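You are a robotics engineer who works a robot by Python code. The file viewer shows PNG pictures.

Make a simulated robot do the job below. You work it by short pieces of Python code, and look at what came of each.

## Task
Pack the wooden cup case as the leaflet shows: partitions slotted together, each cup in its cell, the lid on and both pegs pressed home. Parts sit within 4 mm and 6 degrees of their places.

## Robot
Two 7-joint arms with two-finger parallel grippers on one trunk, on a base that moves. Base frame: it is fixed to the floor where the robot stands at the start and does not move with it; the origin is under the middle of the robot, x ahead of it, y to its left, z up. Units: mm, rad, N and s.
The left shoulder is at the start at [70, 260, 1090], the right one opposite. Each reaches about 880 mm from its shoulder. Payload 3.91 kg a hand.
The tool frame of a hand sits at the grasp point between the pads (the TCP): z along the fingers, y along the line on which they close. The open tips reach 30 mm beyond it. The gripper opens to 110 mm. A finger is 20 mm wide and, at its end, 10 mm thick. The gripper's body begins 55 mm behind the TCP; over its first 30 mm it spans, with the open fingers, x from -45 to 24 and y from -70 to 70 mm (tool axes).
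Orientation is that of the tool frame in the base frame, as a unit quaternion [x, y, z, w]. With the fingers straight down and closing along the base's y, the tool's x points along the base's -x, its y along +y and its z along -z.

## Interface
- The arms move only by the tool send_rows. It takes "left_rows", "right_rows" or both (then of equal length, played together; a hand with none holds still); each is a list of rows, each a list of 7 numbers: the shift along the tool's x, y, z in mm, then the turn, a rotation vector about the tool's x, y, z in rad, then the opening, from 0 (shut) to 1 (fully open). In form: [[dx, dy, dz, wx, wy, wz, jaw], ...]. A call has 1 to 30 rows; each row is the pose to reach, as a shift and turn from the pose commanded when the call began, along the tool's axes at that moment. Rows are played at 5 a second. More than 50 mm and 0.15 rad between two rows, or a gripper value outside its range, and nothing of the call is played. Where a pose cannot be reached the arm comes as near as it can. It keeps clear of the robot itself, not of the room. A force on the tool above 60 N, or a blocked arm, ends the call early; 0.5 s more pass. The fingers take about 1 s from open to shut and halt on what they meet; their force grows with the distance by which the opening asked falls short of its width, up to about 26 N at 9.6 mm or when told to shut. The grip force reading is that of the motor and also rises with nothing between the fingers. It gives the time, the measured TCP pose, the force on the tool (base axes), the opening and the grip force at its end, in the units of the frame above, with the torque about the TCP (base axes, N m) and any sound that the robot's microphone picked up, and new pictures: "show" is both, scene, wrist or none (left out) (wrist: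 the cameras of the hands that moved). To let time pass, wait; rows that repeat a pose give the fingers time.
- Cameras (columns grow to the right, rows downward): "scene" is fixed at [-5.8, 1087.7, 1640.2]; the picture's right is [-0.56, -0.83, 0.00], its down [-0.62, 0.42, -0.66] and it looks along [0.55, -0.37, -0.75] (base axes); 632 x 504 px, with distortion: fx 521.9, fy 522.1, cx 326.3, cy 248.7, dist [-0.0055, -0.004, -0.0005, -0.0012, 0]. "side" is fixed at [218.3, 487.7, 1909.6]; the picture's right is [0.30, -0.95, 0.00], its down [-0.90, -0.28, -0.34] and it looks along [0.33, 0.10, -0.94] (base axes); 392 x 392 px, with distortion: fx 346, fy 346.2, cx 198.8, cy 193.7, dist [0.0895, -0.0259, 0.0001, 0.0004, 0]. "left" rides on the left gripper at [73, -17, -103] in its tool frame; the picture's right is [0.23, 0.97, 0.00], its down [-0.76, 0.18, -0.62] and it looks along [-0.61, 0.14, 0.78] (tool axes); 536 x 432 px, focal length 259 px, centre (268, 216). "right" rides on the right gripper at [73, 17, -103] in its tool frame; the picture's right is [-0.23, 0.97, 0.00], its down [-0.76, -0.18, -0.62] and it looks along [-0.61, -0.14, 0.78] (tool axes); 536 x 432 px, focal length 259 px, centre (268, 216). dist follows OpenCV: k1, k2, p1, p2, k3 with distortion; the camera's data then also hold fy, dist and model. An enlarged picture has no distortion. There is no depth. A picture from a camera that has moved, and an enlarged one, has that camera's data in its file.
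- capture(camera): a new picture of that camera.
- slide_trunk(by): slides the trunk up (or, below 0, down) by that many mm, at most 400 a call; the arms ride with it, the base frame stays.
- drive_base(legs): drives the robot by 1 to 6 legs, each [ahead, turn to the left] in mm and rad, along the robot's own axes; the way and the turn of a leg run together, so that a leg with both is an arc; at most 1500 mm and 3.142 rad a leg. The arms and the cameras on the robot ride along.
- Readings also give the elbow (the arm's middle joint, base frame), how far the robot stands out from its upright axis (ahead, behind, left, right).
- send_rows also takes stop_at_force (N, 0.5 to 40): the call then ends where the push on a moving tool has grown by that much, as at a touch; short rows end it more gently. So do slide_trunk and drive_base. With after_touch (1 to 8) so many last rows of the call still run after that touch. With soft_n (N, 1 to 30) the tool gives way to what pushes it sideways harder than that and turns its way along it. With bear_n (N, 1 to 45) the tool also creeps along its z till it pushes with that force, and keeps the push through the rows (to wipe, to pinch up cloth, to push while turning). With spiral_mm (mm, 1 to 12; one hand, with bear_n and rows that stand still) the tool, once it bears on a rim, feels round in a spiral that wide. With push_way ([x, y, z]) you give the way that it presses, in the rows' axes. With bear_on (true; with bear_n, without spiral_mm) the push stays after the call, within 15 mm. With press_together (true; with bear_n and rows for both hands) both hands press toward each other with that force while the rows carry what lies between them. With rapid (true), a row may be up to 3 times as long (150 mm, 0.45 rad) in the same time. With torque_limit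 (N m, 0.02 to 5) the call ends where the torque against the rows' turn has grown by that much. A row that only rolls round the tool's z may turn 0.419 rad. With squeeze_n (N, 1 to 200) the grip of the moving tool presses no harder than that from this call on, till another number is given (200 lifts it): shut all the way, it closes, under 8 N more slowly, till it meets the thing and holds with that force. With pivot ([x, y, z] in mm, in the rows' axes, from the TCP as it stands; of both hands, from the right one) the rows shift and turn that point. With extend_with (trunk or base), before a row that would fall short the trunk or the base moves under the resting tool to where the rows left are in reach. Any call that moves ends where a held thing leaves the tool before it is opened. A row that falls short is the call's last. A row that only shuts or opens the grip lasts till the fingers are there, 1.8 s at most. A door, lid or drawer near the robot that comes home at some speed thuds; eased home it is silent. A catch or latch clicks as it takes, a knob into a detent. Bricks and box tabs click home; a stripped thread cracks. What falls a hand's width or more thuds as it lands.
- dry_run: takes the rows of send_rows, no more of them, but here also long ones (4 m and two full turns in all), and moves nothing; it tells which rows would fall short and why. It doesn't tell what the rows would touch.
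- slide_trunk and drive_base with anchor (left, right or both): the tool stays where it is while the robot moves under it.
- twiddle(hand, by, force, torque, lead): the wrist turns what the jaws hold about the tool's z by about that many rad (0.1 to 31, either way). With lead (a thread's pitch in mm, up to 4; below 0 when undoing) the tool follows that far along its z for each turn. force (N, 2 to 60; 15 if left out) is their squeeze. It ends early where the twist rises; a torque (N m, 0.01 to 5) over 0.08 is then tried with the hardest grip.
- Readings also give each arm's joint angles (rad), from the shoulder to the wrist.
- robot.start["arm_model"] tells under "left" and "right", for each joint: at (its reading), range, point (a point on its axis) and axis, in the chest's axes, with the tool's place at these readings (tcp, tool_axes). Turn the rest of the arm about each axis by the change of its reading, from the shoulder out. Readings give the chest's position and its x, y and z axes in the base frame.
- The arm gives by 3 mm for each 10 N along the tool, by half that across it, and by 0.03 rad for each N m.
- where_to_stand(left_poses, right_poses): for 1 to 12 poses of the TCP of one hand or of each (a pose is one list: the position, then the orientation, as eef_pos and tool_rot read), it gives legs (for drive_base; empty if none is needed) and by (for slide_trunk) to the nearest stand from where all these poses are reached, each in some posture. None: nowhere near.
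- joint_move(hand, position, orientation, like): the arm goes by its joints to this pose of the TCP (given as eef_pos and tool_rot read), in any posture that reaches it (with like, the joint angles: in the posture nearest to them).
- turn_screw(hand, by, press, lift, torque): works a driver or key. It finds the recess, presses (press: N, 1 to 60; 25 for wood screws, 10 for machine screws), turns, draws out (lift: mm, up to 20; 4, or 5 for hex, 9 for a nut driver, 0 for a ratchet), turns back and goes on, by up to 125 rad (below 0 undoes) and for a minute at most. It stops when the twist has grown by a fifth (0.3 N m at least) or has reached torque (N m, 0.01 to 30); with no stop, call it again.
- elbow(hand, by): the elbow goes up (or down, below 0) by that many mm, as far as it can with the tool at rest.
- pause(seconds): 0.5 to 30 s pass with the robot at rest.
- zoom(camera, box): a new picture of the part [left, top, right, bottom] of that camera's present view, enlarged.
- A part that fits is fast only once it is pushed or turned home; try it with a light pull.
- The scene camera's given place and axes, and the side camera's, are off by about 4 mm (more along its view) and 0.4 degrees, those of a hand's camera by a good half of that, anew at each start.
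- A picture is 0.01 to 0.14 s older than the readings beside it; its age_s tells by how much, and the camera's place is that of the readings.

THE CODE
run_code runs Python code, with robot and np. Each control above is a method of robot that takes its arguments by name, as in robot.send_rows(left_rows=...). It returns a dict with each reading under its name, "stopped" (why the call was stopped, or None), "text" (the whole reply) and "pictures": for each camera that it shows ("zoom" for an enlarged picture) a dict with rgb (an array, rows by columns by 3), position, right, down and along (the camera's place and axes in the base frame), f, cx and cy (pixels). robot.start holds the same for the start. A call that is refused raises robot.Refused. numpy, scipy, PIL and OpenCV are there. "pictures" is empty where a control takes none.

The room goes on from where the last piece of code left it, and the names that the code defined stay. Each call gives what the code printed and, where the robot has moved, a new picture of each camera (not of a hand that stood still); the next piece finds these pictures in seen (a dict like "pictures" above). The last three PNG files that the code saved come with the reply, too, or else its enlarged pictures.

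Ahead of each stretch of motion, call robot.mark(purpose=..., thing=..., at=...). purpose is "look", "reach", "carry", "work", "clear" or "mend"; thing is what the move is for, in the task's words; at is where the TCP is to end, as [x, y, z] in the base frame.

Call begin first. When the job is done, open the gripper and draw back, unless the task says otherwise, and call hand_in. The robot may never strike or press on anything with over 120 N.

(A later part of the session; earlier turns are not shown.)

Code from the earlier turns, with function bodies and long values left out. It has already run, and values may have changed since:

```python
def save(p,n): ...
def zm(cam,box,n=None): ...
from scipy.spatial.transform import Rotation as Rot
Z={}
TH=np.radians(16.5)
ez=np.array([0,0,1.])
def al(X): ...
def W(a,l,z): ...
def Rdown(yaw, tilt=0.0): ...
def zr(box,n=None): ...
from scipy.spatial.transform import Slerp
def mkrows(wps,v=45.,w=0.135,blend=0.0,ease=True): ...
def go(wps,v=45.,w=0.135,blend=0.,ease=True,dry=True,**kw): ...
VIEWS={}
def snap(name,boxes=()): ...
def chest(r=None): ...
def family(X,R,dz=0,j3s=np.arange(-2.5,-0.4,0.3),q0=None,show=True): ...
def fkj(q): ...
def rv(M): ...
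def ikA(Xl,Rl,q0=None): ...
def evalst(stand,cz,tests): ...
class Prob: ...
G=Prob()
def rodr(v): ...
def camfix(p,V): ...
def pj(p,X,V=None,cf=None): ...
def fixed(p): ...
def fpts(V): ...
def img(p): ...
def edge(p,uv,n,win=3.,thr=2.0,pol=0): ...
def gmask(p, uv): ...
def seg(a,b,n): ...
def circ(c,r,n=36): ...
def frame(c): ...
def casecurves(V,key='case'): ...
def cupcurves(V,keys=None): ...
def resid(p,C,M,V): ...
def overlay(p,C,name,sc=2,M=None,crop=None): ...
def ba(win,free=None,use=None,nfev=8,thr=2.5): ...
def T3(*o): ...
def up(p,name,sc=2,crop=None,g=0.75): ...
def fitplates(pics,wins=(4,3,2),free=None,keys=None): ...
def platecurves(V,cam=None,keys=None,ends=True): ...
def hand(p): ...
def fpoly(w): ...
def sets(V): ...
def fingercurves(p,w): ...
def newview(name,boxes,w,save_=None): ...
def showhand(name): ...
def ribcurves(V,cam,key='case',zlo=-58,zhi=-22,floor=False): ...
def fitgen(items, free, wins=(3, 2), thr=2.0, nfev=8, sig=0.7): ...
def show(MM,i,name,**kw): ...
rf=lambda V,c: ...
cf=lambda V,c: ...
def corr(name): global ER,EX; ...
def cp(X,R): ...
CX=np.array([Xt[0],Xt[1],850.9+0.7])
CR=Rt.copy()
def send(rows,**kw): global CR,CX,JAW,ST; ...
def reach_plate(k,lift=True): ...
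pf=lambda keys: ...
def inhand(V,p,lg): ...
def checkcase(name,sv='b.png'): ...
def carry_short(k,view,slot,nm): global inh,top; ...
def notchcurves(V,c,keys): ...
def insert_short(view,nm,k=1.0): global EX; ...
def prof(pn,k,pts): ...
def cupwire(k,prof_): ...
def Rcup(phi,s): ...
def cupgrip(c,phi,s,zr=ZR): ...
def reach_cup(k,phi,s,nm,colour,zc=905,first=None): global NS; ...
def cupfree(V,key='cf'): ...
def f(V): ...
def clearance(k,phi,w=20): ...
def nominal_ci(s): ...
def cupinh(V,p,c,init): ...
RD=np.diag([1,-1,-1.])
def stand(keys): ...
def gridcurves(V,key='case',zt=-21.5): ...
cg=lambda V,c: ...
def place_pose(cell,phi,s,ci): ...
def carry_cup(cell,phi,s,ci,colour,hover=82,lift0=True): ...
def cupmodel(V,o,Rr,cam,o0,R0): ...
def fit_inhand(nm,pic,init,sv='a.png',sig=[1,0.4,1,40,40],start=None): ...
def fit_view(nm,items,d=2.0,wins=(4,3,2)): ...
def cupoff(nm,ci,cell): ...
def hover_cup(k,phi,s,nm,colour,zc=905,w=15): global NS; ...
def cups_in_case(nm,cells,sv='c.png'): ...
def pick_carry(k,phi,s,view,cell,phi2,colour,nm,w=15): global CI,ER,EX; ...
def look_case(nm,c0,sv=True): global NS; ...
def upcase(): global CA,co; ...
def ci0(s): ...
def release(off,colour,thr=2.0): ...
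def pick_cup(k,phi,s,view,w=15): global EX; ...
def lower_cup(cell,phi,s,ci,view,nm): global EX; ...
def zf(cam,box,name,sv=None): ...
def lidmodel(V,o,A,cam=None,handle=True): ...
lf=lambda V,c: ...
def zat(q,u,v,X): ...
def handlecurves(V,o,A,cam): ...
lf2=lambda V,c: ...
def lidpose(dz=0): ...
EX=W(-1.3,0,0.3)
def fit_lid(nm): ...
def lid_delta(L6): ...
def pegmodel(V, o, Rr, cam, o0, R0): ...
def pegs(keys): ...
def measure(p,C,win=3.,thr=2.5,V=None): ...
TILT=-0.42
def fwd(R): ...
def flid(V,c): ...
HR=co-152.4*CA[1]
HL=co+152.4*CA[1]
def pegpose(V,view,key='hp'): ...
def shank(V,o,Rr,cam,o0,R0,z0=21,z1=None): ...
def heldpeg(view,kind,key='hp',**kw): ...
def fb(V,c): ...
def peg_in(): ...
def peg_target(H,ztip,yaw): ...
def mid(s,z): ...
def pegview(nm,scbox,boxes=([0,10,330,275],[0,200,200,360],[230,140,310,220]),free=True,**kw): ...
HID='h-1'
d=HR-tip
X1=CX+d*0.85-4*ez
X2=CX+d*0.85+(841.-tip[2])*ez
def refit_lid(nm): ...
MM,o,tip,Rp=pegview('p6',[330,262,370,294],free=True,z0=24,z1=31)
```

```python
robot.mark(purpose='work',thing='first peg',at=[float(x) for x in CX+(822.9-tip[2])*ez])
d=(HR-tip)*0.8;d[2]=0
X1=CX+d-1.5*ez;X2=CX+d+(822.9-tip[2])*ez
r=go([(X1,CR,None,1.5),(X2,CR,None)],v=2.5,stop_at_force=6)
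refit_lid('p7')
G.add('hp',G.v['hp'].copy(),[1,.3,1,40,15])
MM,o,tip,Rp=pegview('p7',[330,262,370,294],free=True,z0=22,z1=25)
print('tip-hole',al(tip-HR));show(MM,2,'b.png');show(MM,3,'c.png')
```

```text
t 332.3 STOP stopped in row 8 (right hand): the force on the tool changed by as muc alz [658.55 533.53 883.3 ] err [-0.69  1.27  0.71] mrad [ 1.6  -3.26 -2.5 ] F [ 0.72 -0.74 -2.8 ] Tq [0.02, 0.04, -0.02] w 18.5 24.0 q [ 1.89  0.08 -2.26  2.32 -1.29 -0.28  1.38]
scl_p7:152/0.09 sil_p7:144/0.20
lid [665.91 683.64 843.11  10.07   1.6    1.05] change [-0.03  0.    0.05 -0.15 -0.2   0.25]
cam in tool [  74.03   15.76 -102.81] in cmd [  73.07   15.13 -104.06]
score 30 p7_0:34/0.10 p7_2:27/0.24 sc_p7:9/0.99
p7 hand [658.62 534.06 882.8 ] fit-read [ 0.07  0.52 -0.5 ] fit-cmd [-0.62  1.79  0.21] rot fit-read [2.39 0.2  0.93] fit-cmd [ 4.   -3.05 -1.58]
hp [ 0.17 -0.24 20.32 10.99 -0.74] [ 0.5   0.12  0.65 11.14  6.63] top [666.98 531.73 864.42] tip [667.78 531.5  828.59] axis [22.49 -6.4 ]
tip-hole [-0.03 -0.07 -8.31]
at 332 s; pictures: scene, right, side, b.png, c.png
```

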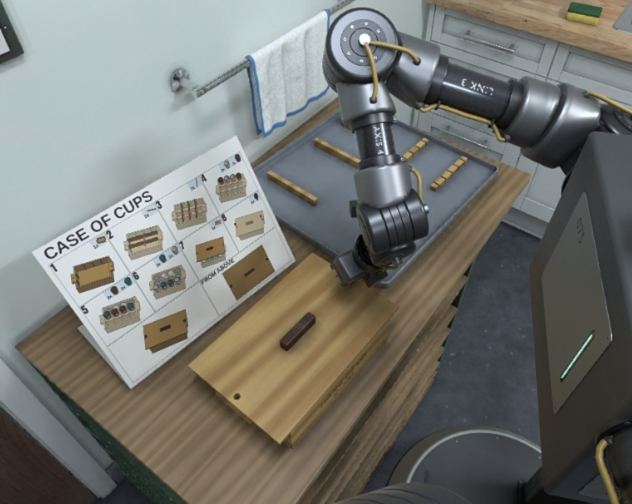

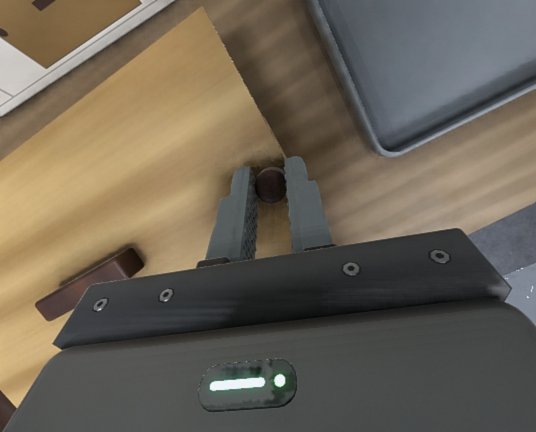

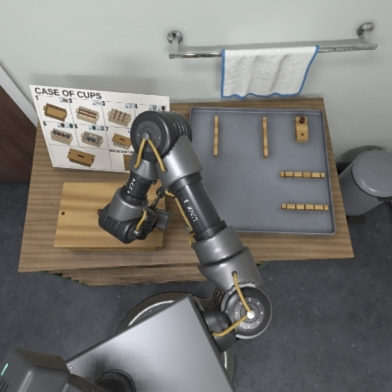

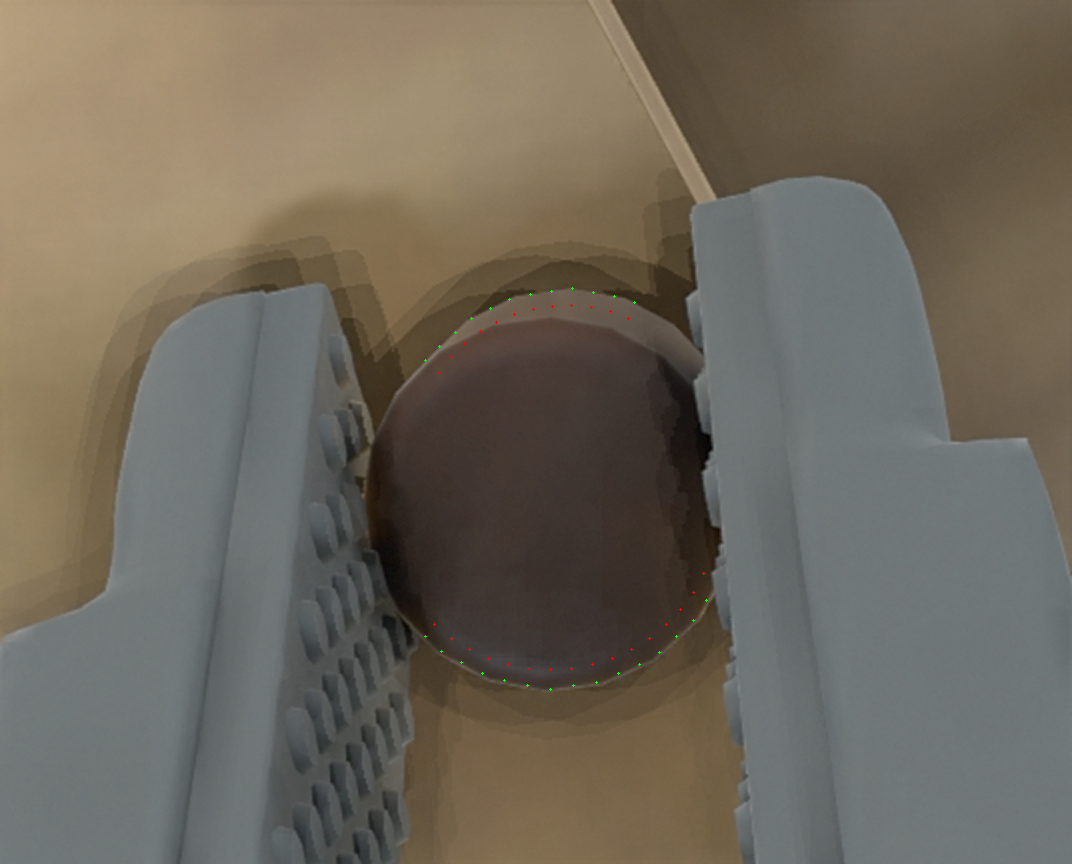

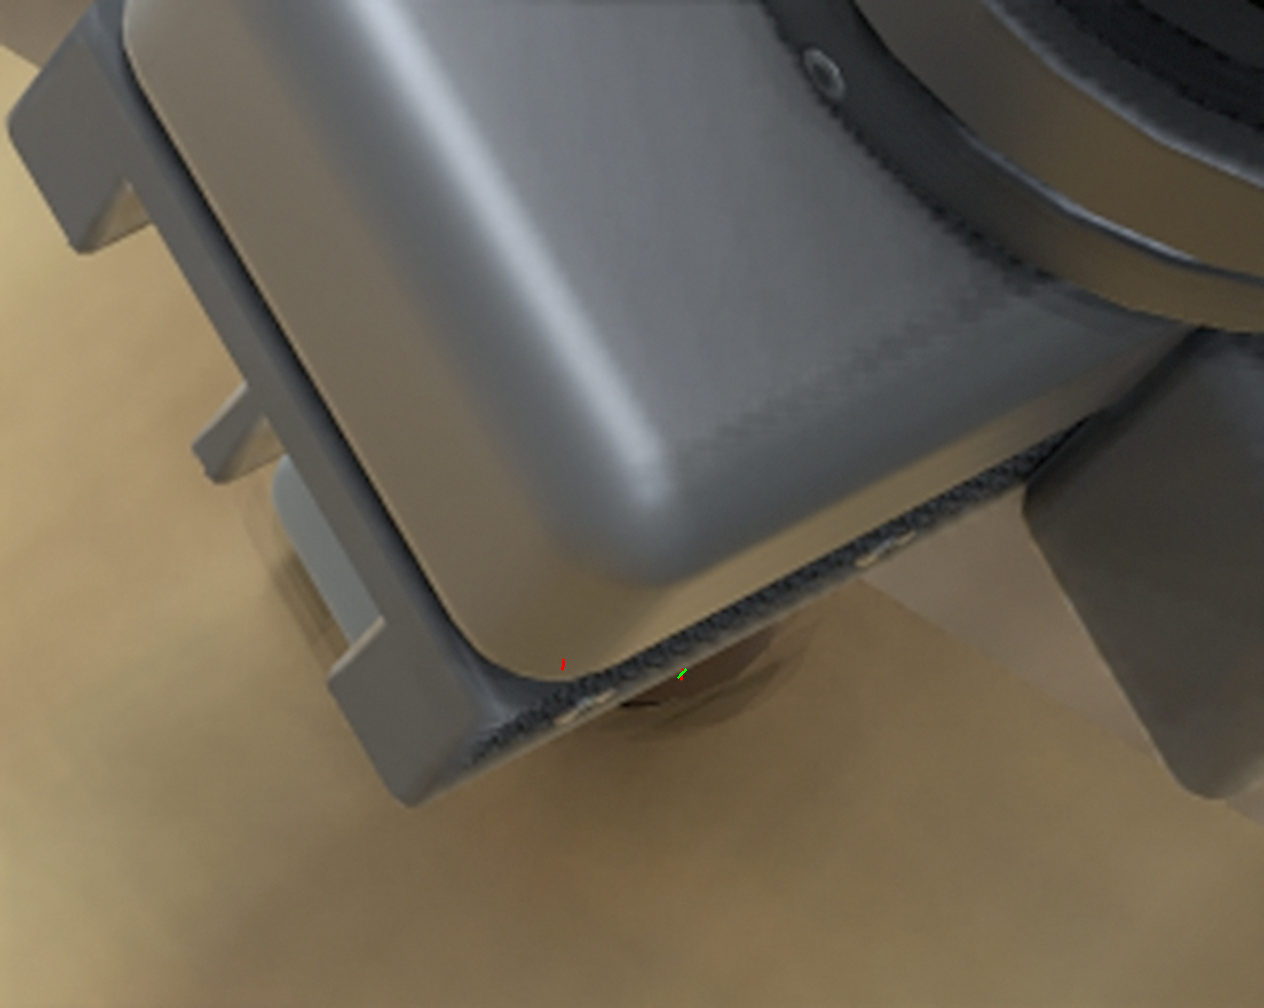

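```python
f_=fwd(CR)
X1=CX+0.7*f_-3*ez;X2=CX+1.8*f_-15*ez
r=go([(X1,CR,None),(X2,CR,None)],v=1.6,ease=False,stop_at_force=25)
print(r['text'][:600])
refit_lid('p8')
def pegview2(nm,boxes=([0,0,330,265],[230,140,310,220])):
    ns=newview(nm,list(boxes),20);Z[ns[-1]]['poly']=[(0,440),(1,440),(0,441)]
    fl=lambda V,c:{k:v for k,v in flid(V,c).items() if k!=HID}
    it=[(n,fl) for n in ns[:-1]];fit_view(nm,it)
    G.add('hp',G.v['hp'].copy(),[1.5,.3,1.5,40,15])
    MM=fitgen(it+[(ns[-1],heldpeg(nm,'hand'))],['v_'+nm,'hp'],wins=(6,4,2),sig=0.7)
    showhand(nm);o,Rp=pegpose(G.v,nm);print('hp',G.v['hp'],G.sd['hp'],'top',al(o),'axis',al(Rp[:,2])[:2]*1e3);return MM,o,Rp
MM,o,Rp=pegview2('p8');show(MM,1,'b.png');zm('scene',[330,262,370,294],'c.png')
```

```text
t 334.6  alz [660.57 533.66 877.3 ] err [-0.38  1.95  9.71] mrad [ 1.96 -5.85  1.83] F [ 2.88  0.92 19.8 ] Tq [0.13, -0.06, 0.03] w 18.3 24.2 q [ 1.87  0.08 -2.27  2.31 -1.29 -0.29  1.37]
    ['heard: snap']
clock: 334.6
left_eef_pos: [4.2, 1116.6, 1204.9]
left_tool_rot: [-0.382, 0.924, 0.0, 0.0]
left_force: [-0.5, -0.1, 0.6]
left_ft_torque: [-0.03, 0.02, 0.05]
left_gripper_width: 110.1
left_finger_force: 0.0
left_joint angles: [-0.086, 2.442, 0.347, 2.019, -1.255, 0.843, 2.368]
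left_elbow: [-216.2, 988.2, 1471.3]
right_eef_pos: [481.8, 699.3, 877.3]
right_tool_rot: [0.976, -0.005, 0.216, 0.001]
right_force: [2.5, 1.7, 19.8]
right_ft_torque: [0.13, -0.06, 0.03]
right_gripper_width: 18.3
right_finger_force: 24.2
right_joint angles: [1.869, 0.082, -2.271, 2.307, -1.295, -0.293, 1.372]
right_elbow: [
scl_p8:152/0.10 sil_p8:141/0.18
lid [665.95 683.63 843.04  10.33   1.93   0.62] change [ 0.04 -0.01 -0.07  0.27  0.33 -0.43]
cam in tool [  72.05   16.05 -102.03] in cmd [  74.74   14.74 -111.55]
score 29 p8_0:30/0.06 p8_1:27/0.34
p8 hand [659.39 533.75 876.05] fit-read [-1.18  0.09 -1.25] fit-cmd [-1.57  2.03  8.46] rot fit-read [-0.91  0.82 -0.73] fit-cmd [ 1.05 -5.03  1.1 ]
hp [  0.12  -0.34  20.6  -12.39   5.76] [ 0.67  0.14  0.86 13.99  7.04] top [667.88 531.47 857.42] axis [4.02 3.86]
at 335 s; pictures: scene, right, side, b.png, c.png
```

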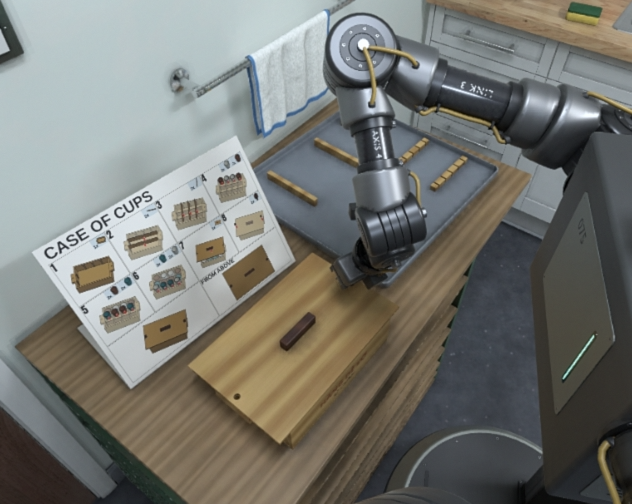

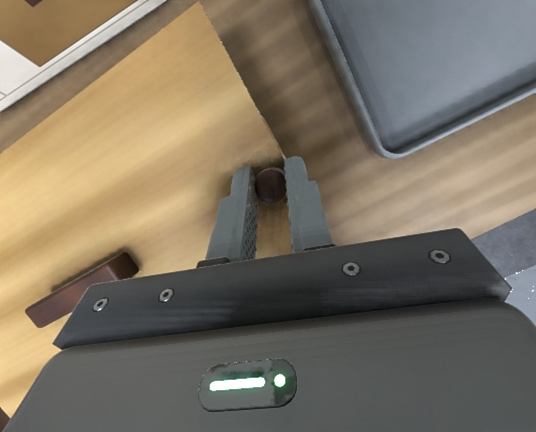

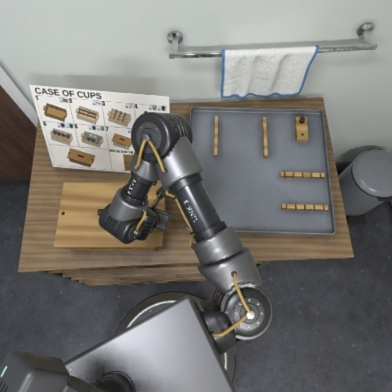

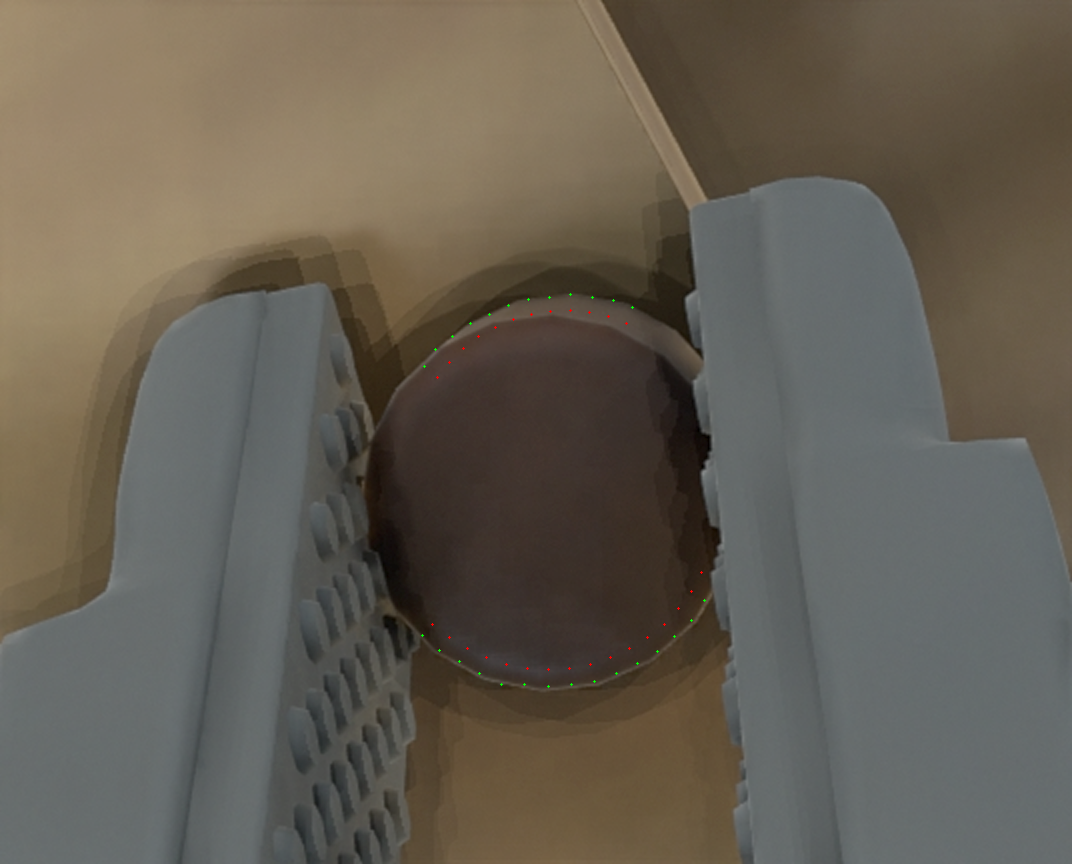

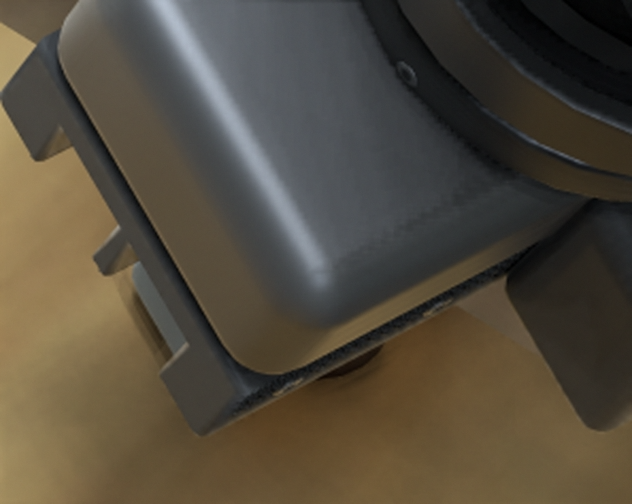

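```python
rows,_=mkrows([(CX-0.9*f_+9.3*ez,CR,None)],v=3.2,ease=False)
r=send(rows+[rows[-1]]*2);print(r['right_mean force'])
refit_lid('p9');MM,o,Rp=pegview2('p9');zm('scene',[330,262,370,294],'c.png')
```

```text
t 335.6  alz [661.14 533.81 877.4 ] err [1.04 1.82 0.51] mrad [-0.16  5.89 -1.41] F [-1.14  1.07 -6.5 ] Tq [-0.02, 0.08, 0.02] w 18.3 24.0 q [ 1.87  0.09 -2.27  2.31 -1.29 -0.28  1.36]
[-0.83, 0.16, -5.9]
scl_p9:156/0.09 sil_p9:143/0.17
lid [665.9  683.64 843.17  10.07   1.3    1.1 ] change [-0.05  0.01  0.13 -0.27 -0.62  0.47]
cam in tool [  73.14   17.23 -102.36] in cmd [  74.33   14.98 -102.27]
score 27 p9_0:29/0.08 p9_1:27/0.35
p9 hand [659.87 533.82 876.6 ] fit-read [-1.26  0.01 -0.8 ] fit-cmd [-0.22  1.83 -0.28] rot fit-read [0.52 2.83 0.19] fit-cmd [ 0.36  8.71 -1.22]
hp [  0.09  -0.33  20.67 -12.73   8.52] [ 0.67  0.14  0.86 13.97  7.02] top [668.1  531.49 857.78] axis [-9.22  5.91]
at 336 s; pictures: scene, side, c.png
```

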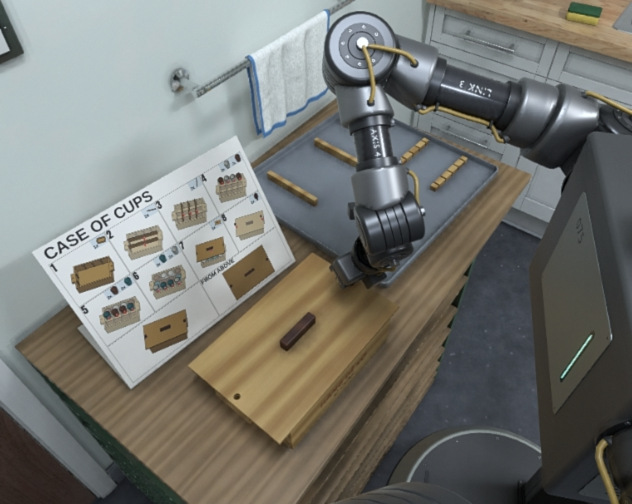

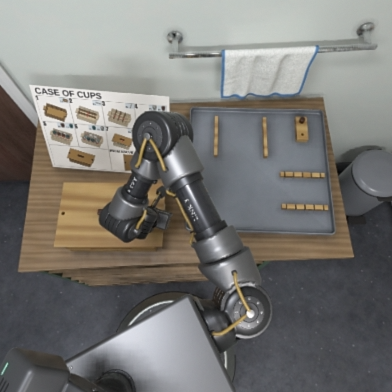

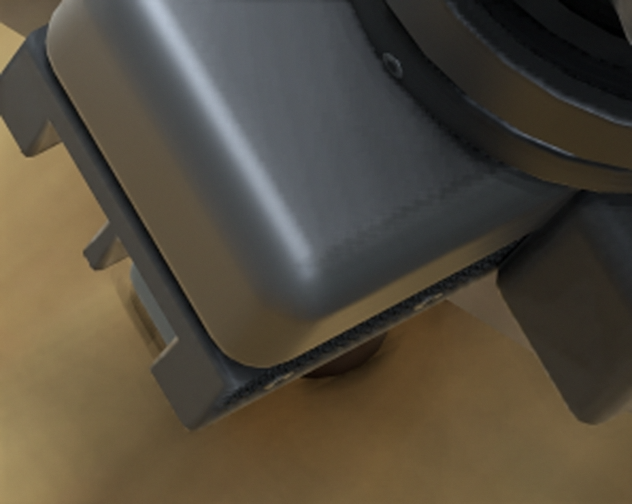

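```python
c,Rb=chest()
for yaw in(-0.1,-0.2,-0.3,-0.38):
    R=Rdown(TH-np.pi+yaw,TILT);o=[]
    for z in(818,850):
        X=np.r_[G.v['pgF'],z]-8*fwd(R);q,e,mg=ikA(Rb.T@(X-c),Rb.T@R);o.append((round(e,1),round(mg,2)))
    print(yaw,o,q,'corner',al(X+R@np.array([24,-70,-55])),'cam',al(X+R@np.array([73,17,-103])))
save(VIEWS['p4'],'a.png');zm('scene',[240,10,340,150],'b.png');zm('side',[210,35,330,115],'c.png')
```

```text
-0.1 [(np.float64(0.1), np.float64(0.19)), (np.float64(0.0), np.float64(0.25))] [ 1.5   1.04 -2.25  0.5  -0.66  0.48 -1.12] corner [1049.07  100.83  910.01] cam [1065.43   11.76  973.81]
-0.2 [(np.float64(0.1), np.float64(0.2)), (np.float64(0.0), np.float64(0.26))] [ 1.5   1.04 -2.23  0.51 -0.7   0.42 -1.05] corner [1056.12  100.63  910.01] cam [1063.5    10.36  973.81]
-0.3 [(np.float64(0.1), np.float64(0.2)), (np.float64(0.0), np.float64(0.26))] [ 1.51  1.02 -2.23  0.51 -0.73  0.38 -0.95] corner [1063.11   99.72  910.01] cam [1061.45    9.17  973.81]
-0.38 [(np.float64(0.1), np.float64(0.19)), (np.float64(0.0), np.float64(0.25))] [ 1.51  1.   -2.24  0.5  -0.75  0.36 -0.87] corner [1068.62   98.5   910.01] cam [1059.72    8.37  973.81]
at 336 s; pictures: a.png, b.png, c.png
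```

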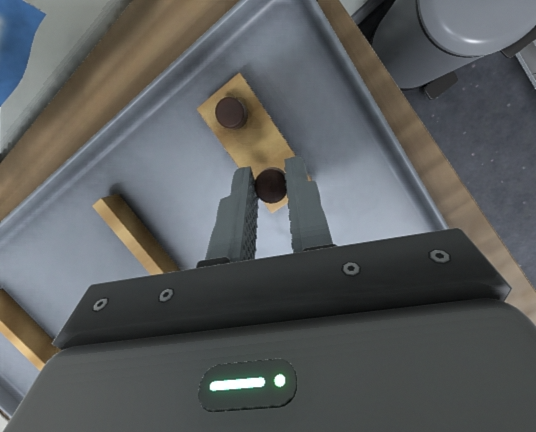

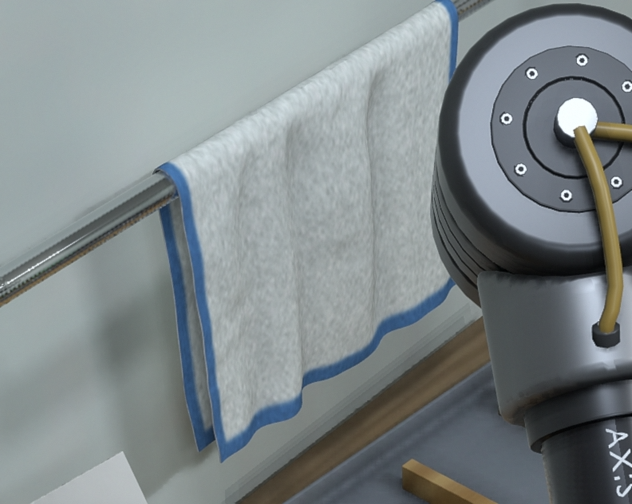

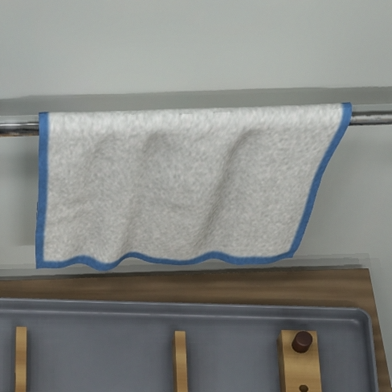

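```python
robot.mark(purpose='clear',thing='first peg',at=[float(x) for x in CX+30*ez])
dl=CR.T@(-1.5*ez)
r=send([[*map(float,dl),0,0,0,24/110.],[*map(float,dl),0,0,0,34/110.],[*map(float,dl),0,0,0,38/110.]])
print(r['right_gripper_width'])
Rg=Rdown(TH-np.pi-0.15,TILT);Xg=np.r_[G.v['pgF'],818.]-8*fwd(Rg)
robot.mark(purpose='reach',thing='second peg',at=[float(x) for x in Xg])
X0=CX.copy();R0=CR.copy();Rm=Slerp([0,1],Rot.from_matrix(np.array([R0,Rg])))
wps=[(X0+32*ez,R0,38,22),(W(705,470,925),Rm(0.15).as_matrix(),40),(W(985,60,885),Rm(0.9).as_matrix(),40),(Xg+26*ez,Rg,40,28)]
r=go(wps,45.,0.135,0.7)
snap('q1');p=VIEWS['q1']
print(pj(p,np.array([np.r_[G.v['pgF'],800]])))
zf('scene',[330,258,370,290],'sc_pegR','c.png')
```

```text
t 336.8  alz [660.6  533.76 877.4 ] err [0.5  1.77 2.01] mrad [-1.53 -6.84 -2.93] F [0.05 0.51 0.3 ] Tq [-0.02, 0.01, 0.03] w 38.2 0.1 q [ 1.87  0.08 -2.27  2.31 -1.3  -0.29  1.38]
38.2
t 341.0  alz [1041.42   31.1   847.3 ] err [-1.23 -0.43  3.3 ] mrad [-1.34  0.35  2.89] F [-0.03 -0.1   0.2 ] Tq [-0.04, 0.01, 0.0] w 39.3 0.0 q [ 1.5   1.06 -2.19  0.53 -0.7   0.41 -1.12]
cam in tool [  75.74   15.59 -102.18] in cmd [  76.1    15.94 -105.65]
[[276.65 182.59]]
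at 341 s; pictures: scene, right, side, c.png
```

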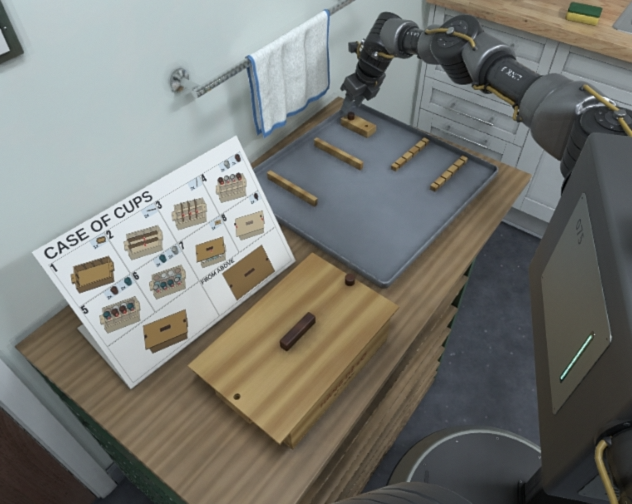

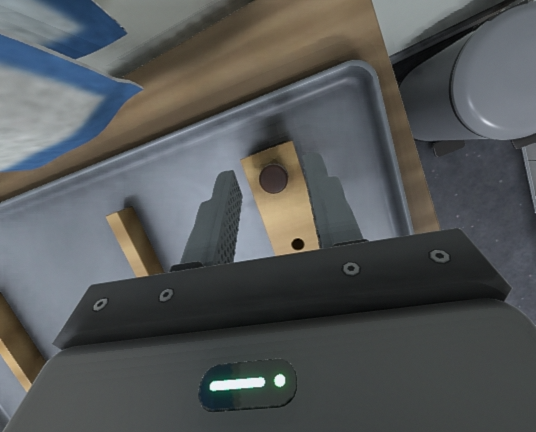

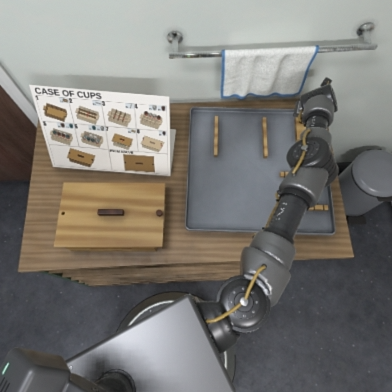

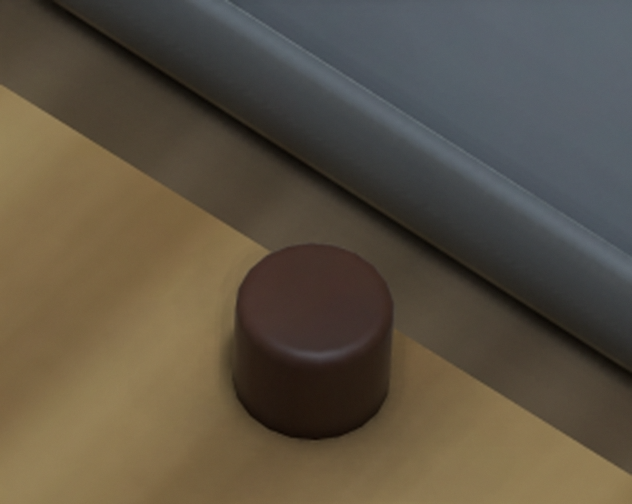

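```python
def seated(key,H):
    def f(V,c): return pegmodel(V,W(*V[key]),RD,c,np.r_[H[:2],858.7],RD)
    return f
G.add('pR',[667.8,531.5,858.7],[2,2,3])
zf('side',[145,198,175,228],'si_pegR')
MM=fitgen([('sc_pegR',seated('pR',HR)),('si_pegR',seated('pR',HR))],['pR'],wins=(8,5,3));print('peg R top',G.v['pR'],G.sd['pR']);show(MM,0,'b.png')
refit_lid('q1')
ns=newview('q1',[[215,120,335,265]],40)
MM=fit_view('q1',[(ns[0],pegs(['pgF']))]);show(MM,0,'a.png');X,R=showhand('q1');print(G.sd['v_q1'])
```

```text
sc_pegR:43/0.39 si_pegR:44/0.53
peg R top [667.79 531.58 858.65] [0.03 0.04 0.07]
scl_q1:160/0.08 sil_q1:163/0.18
lid [665.93 683.75 843.15  10.06   1.31   1.05] change [ 0.03  0.11 -0.02 -0.01  0.01 -0.05]
cam in tool [  75.74   15.59 -102.18] in cmd [  76.1    15.94 -105.65]
score 37 q1 hand [1041.73   30.66  849.5 ] fit-read [ 0.32 -0.44  2.2 ] fit-cmd [-0.91 -0.87  5.5 ] rot fit-read [-0.56  2.29 -1.7 ] fit-cmd [-1.89  2.64  1.19]
[0.3  0.3  0.45 1.64 1.64 1.8 ]
at 341 s; pictures: b.png, a.png
```

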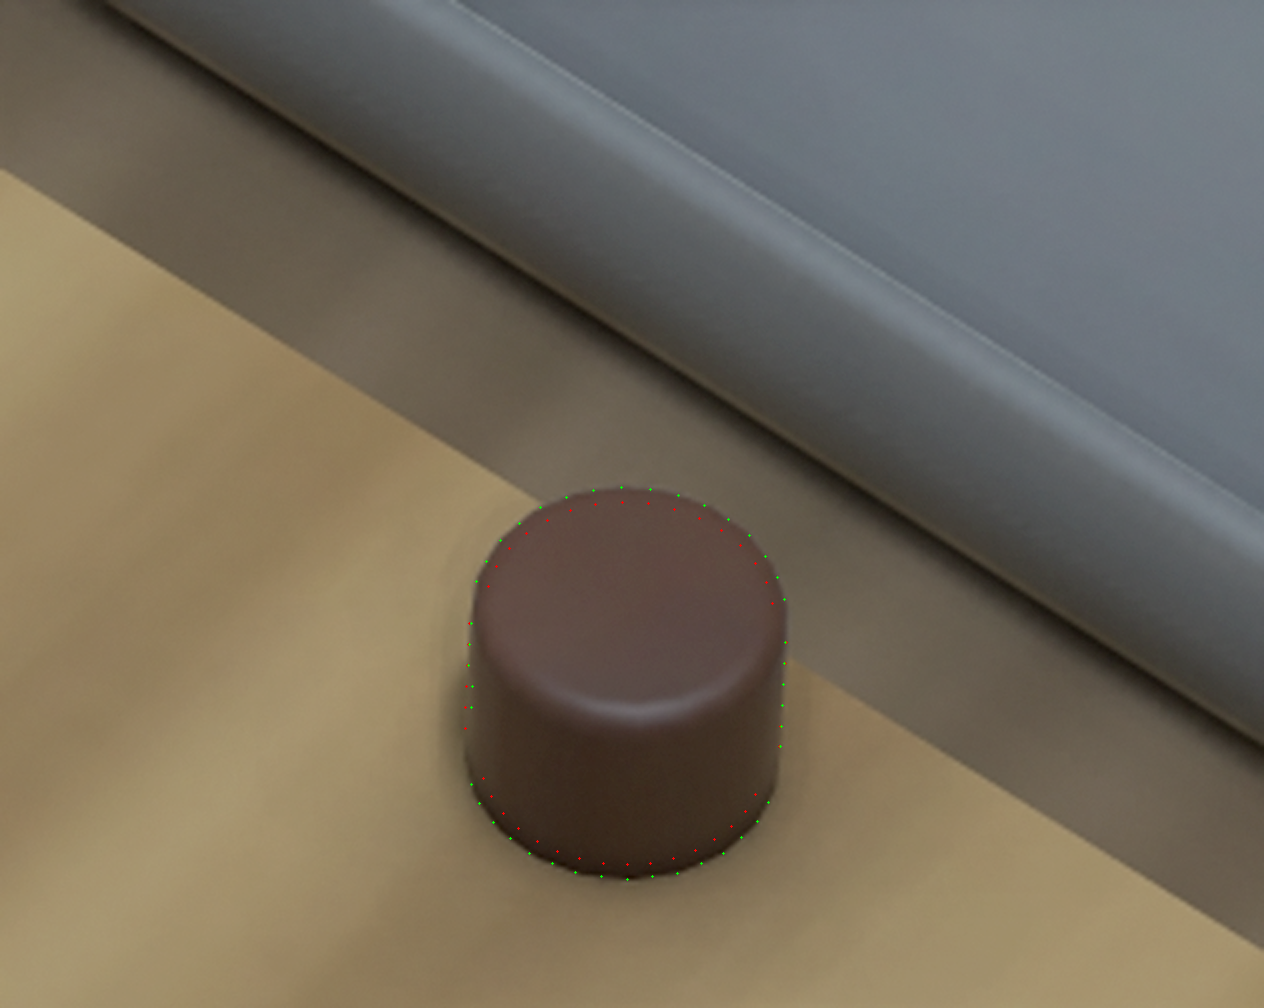

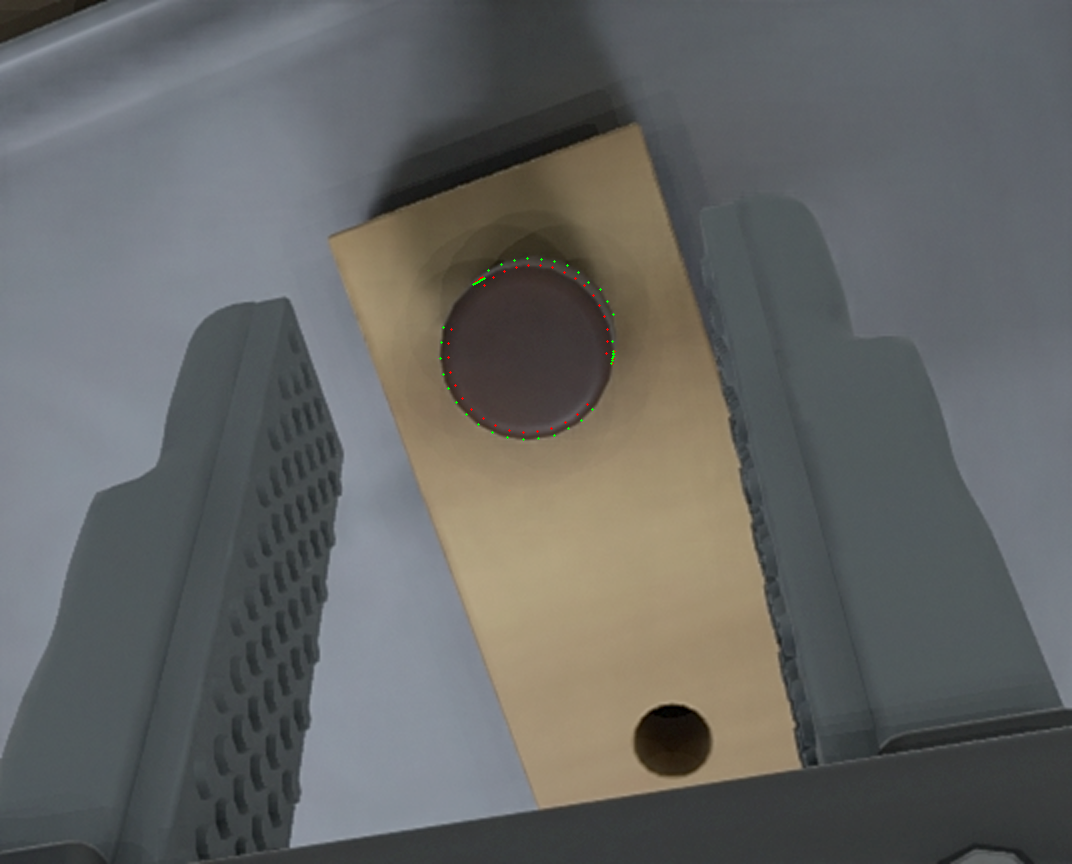

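```python
corr('q1');EX[2]=3.4
Xc,Rc_=cp(Xg,Rg)
r=go([(Xc,Rc_,32)],v=14,stop_at_force=5)
ns=newview('q2',[[215,120,335,265]],32)
MM=fit_view('q2',[(ns[0],pegs(['pgF']))]);show(MM,0,'a.png');X,R=showhand('q2')
pt=R.T@(np.r_[G.v['pgF'],800.8]-X);print('peg top in tool',pt)
zm('scene',[325,90,375,140],'c.png')
```

```text
t 343.1 STOP stopped in row 4 (right hand): the force on the tool changed by as muc alz [1043.06   32.07  819.1 ] err [-0.46 -0.3   3.45] mrad [-0.91  2.47  2.54] F [ 0.76 -2.    1.6 ] Tq [-0.06, -0.03, 0.04] w 32.9 0.1 q [ 1.39  1.02 -2.17  0.45 -0.63  0.45 -1.07]
cam in tool [  72.9    15.81 -103.59] in cmd [  74.22   15.94 -106.74]
score 33 q2 hand [1041.26   32.05  819.91] fit-read [-1.8  -0.02  0.81] fit-cmd [-2.27 -0.32  4.25] rot fit-read [-2.73  0.69 -0.79] fit-cmd [-3.64  3.17  1.74]
peg top in tool [ 0.84  0.28 21.3 ]
at 343 s; pictures: scene, right, side, a.png, c.png
```

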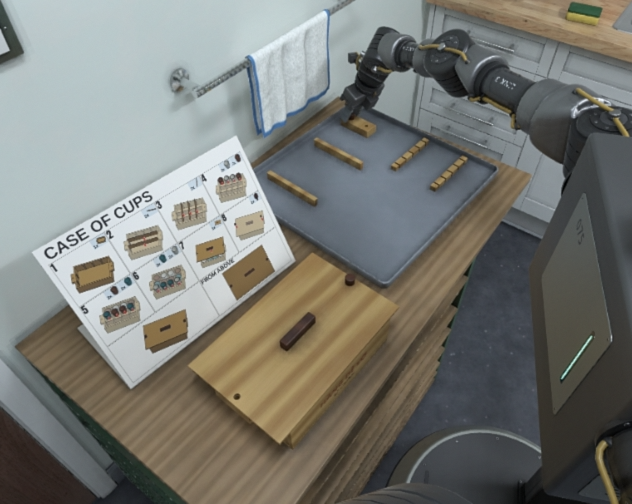

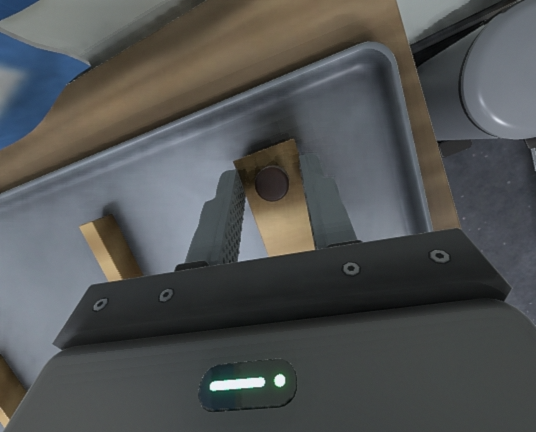

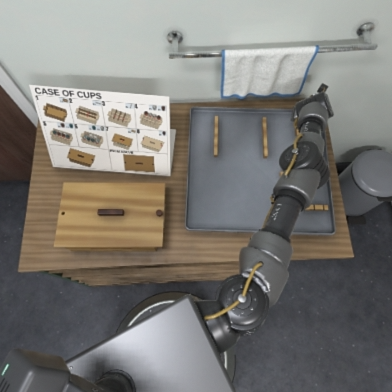

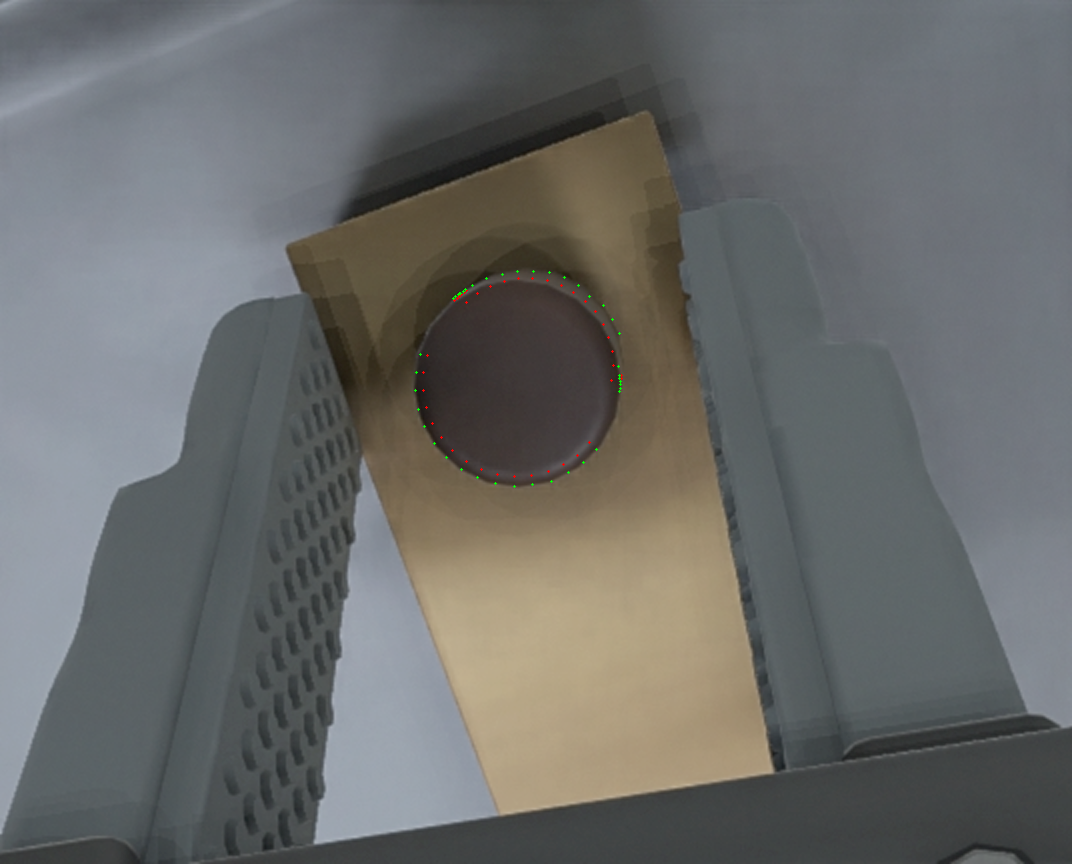

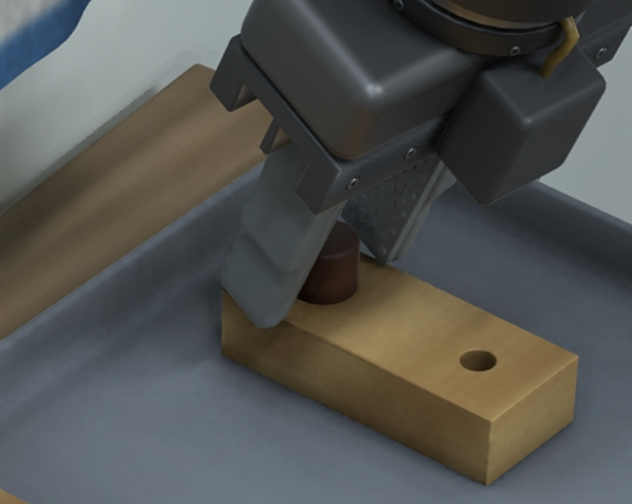

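```python
dl=CR.T@(0.5*ez+0.8*fwd(CR))
rows=[[*map(float,dl),0,0,0,j/110.] for j in[28,22,10,0,0]]
r=send(rows,squeeze_n=200)
save(zr([230,140,310,220]),'a.png');zm('scene',[325,90,375,140],'c.png')
```

```text
t 344.8  alz [1044.1    31.35  818.1 ] err [-0.22 -0.9   1.95] mrad [-0.91  2.47  2.54] F [-0.42  0.33  1.  ] Tq [-0.06, 0.01, 0.0] w 18.3 25.0 q [ 1.39  1.01 -2.18  0.44 -0.63  0.46 -1.07]
at 345 s; pictures: scene, right, side, a.png, c.png
```

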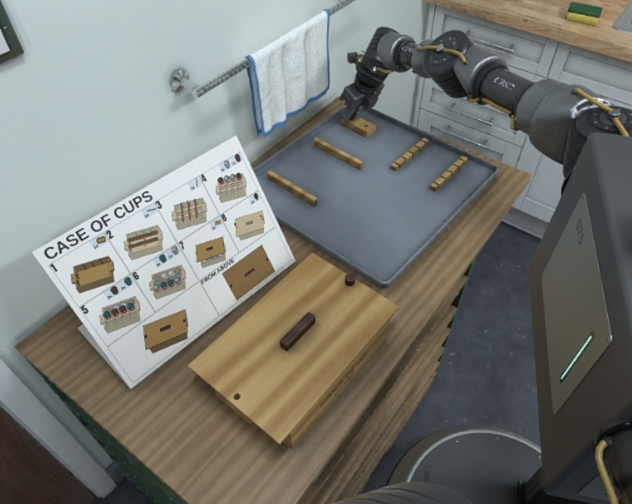

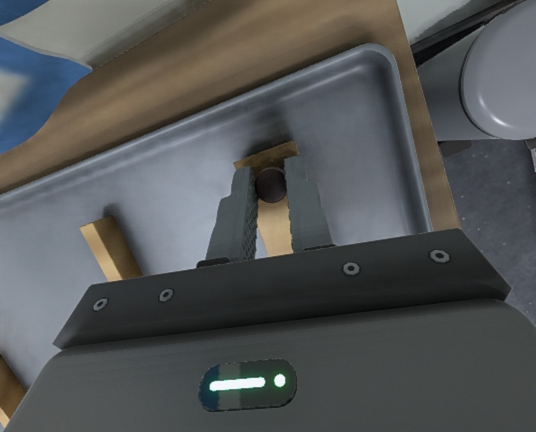

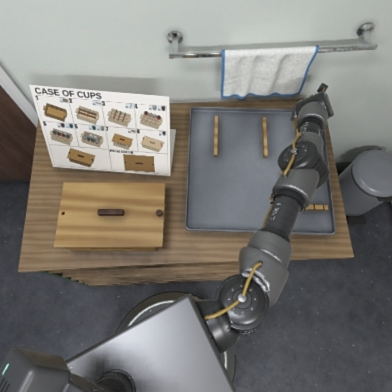

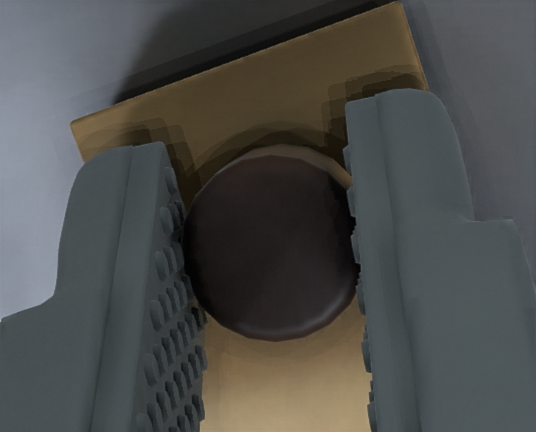

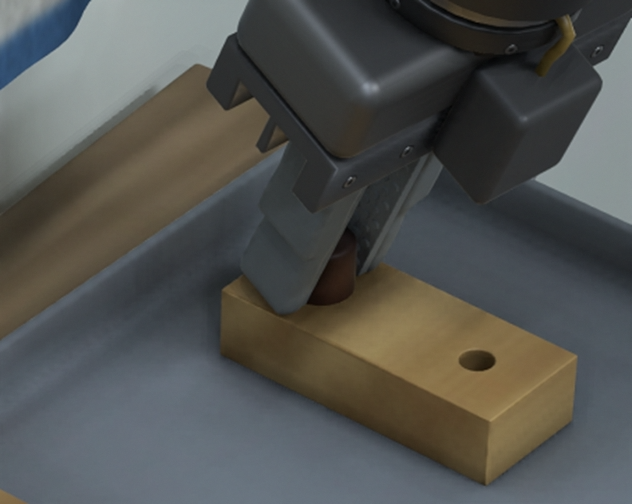

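```python
G.add('hp',[0.4,-0.2,20.2,-5,0],[1.,.4,1.,20,8])
YL=0.9
Xh,Rh=peg_target(HL,853.,YL)
robot.mark(purpose='carry',thing='second peg',at=[float(x) for x in Xh])
X0=CX.copy();R0=CR.copy();Rm=Slerp([0,1],Rot.from_matrix(np.array([R0,Rh])));RM=lambda s:Rm(s).as_matrix()
ah=al(Xh)
wps=[(X0+32*ez,R0,None,11),(W(965,85,895),RM(0.04),None,38),(W(745,540,950),RM(0.55),None),(W(ah[0]+5,ah[1]-22,935),RM(0.98),None),(Xh,Rh,None,20)]
rows,ps=mkrows(wps,45.,0.135,0.7);print(len(rows),ah)
r=go(wps,45.,0.135,0.7)
snap('q4')
zm('scene',[200,350,280,415],'c.png');zm('left',[0,90,110,180],'b.png')
```

```text
27 [660.18 829.43 907.07]
t 350.7  alz [662.51 831.37 908.7 ] err [2.33 1.95 1.63] mrad [ 3.65  2.72 -0.8 ] F [-0.03 -0.1   0.1 ] Tq [-0.01, 0.01, -0.01] w 18.3 23.7 q [ 1.73 -0.07 -1.9   1.54 -1.08 -0.23 -0.37]
cam in tool [  73.78   16.57 -103.54] in cmd [  76.99   17.75 -103.82]
at 351 s; pictures: scene, right, side, c.png, b.png
```

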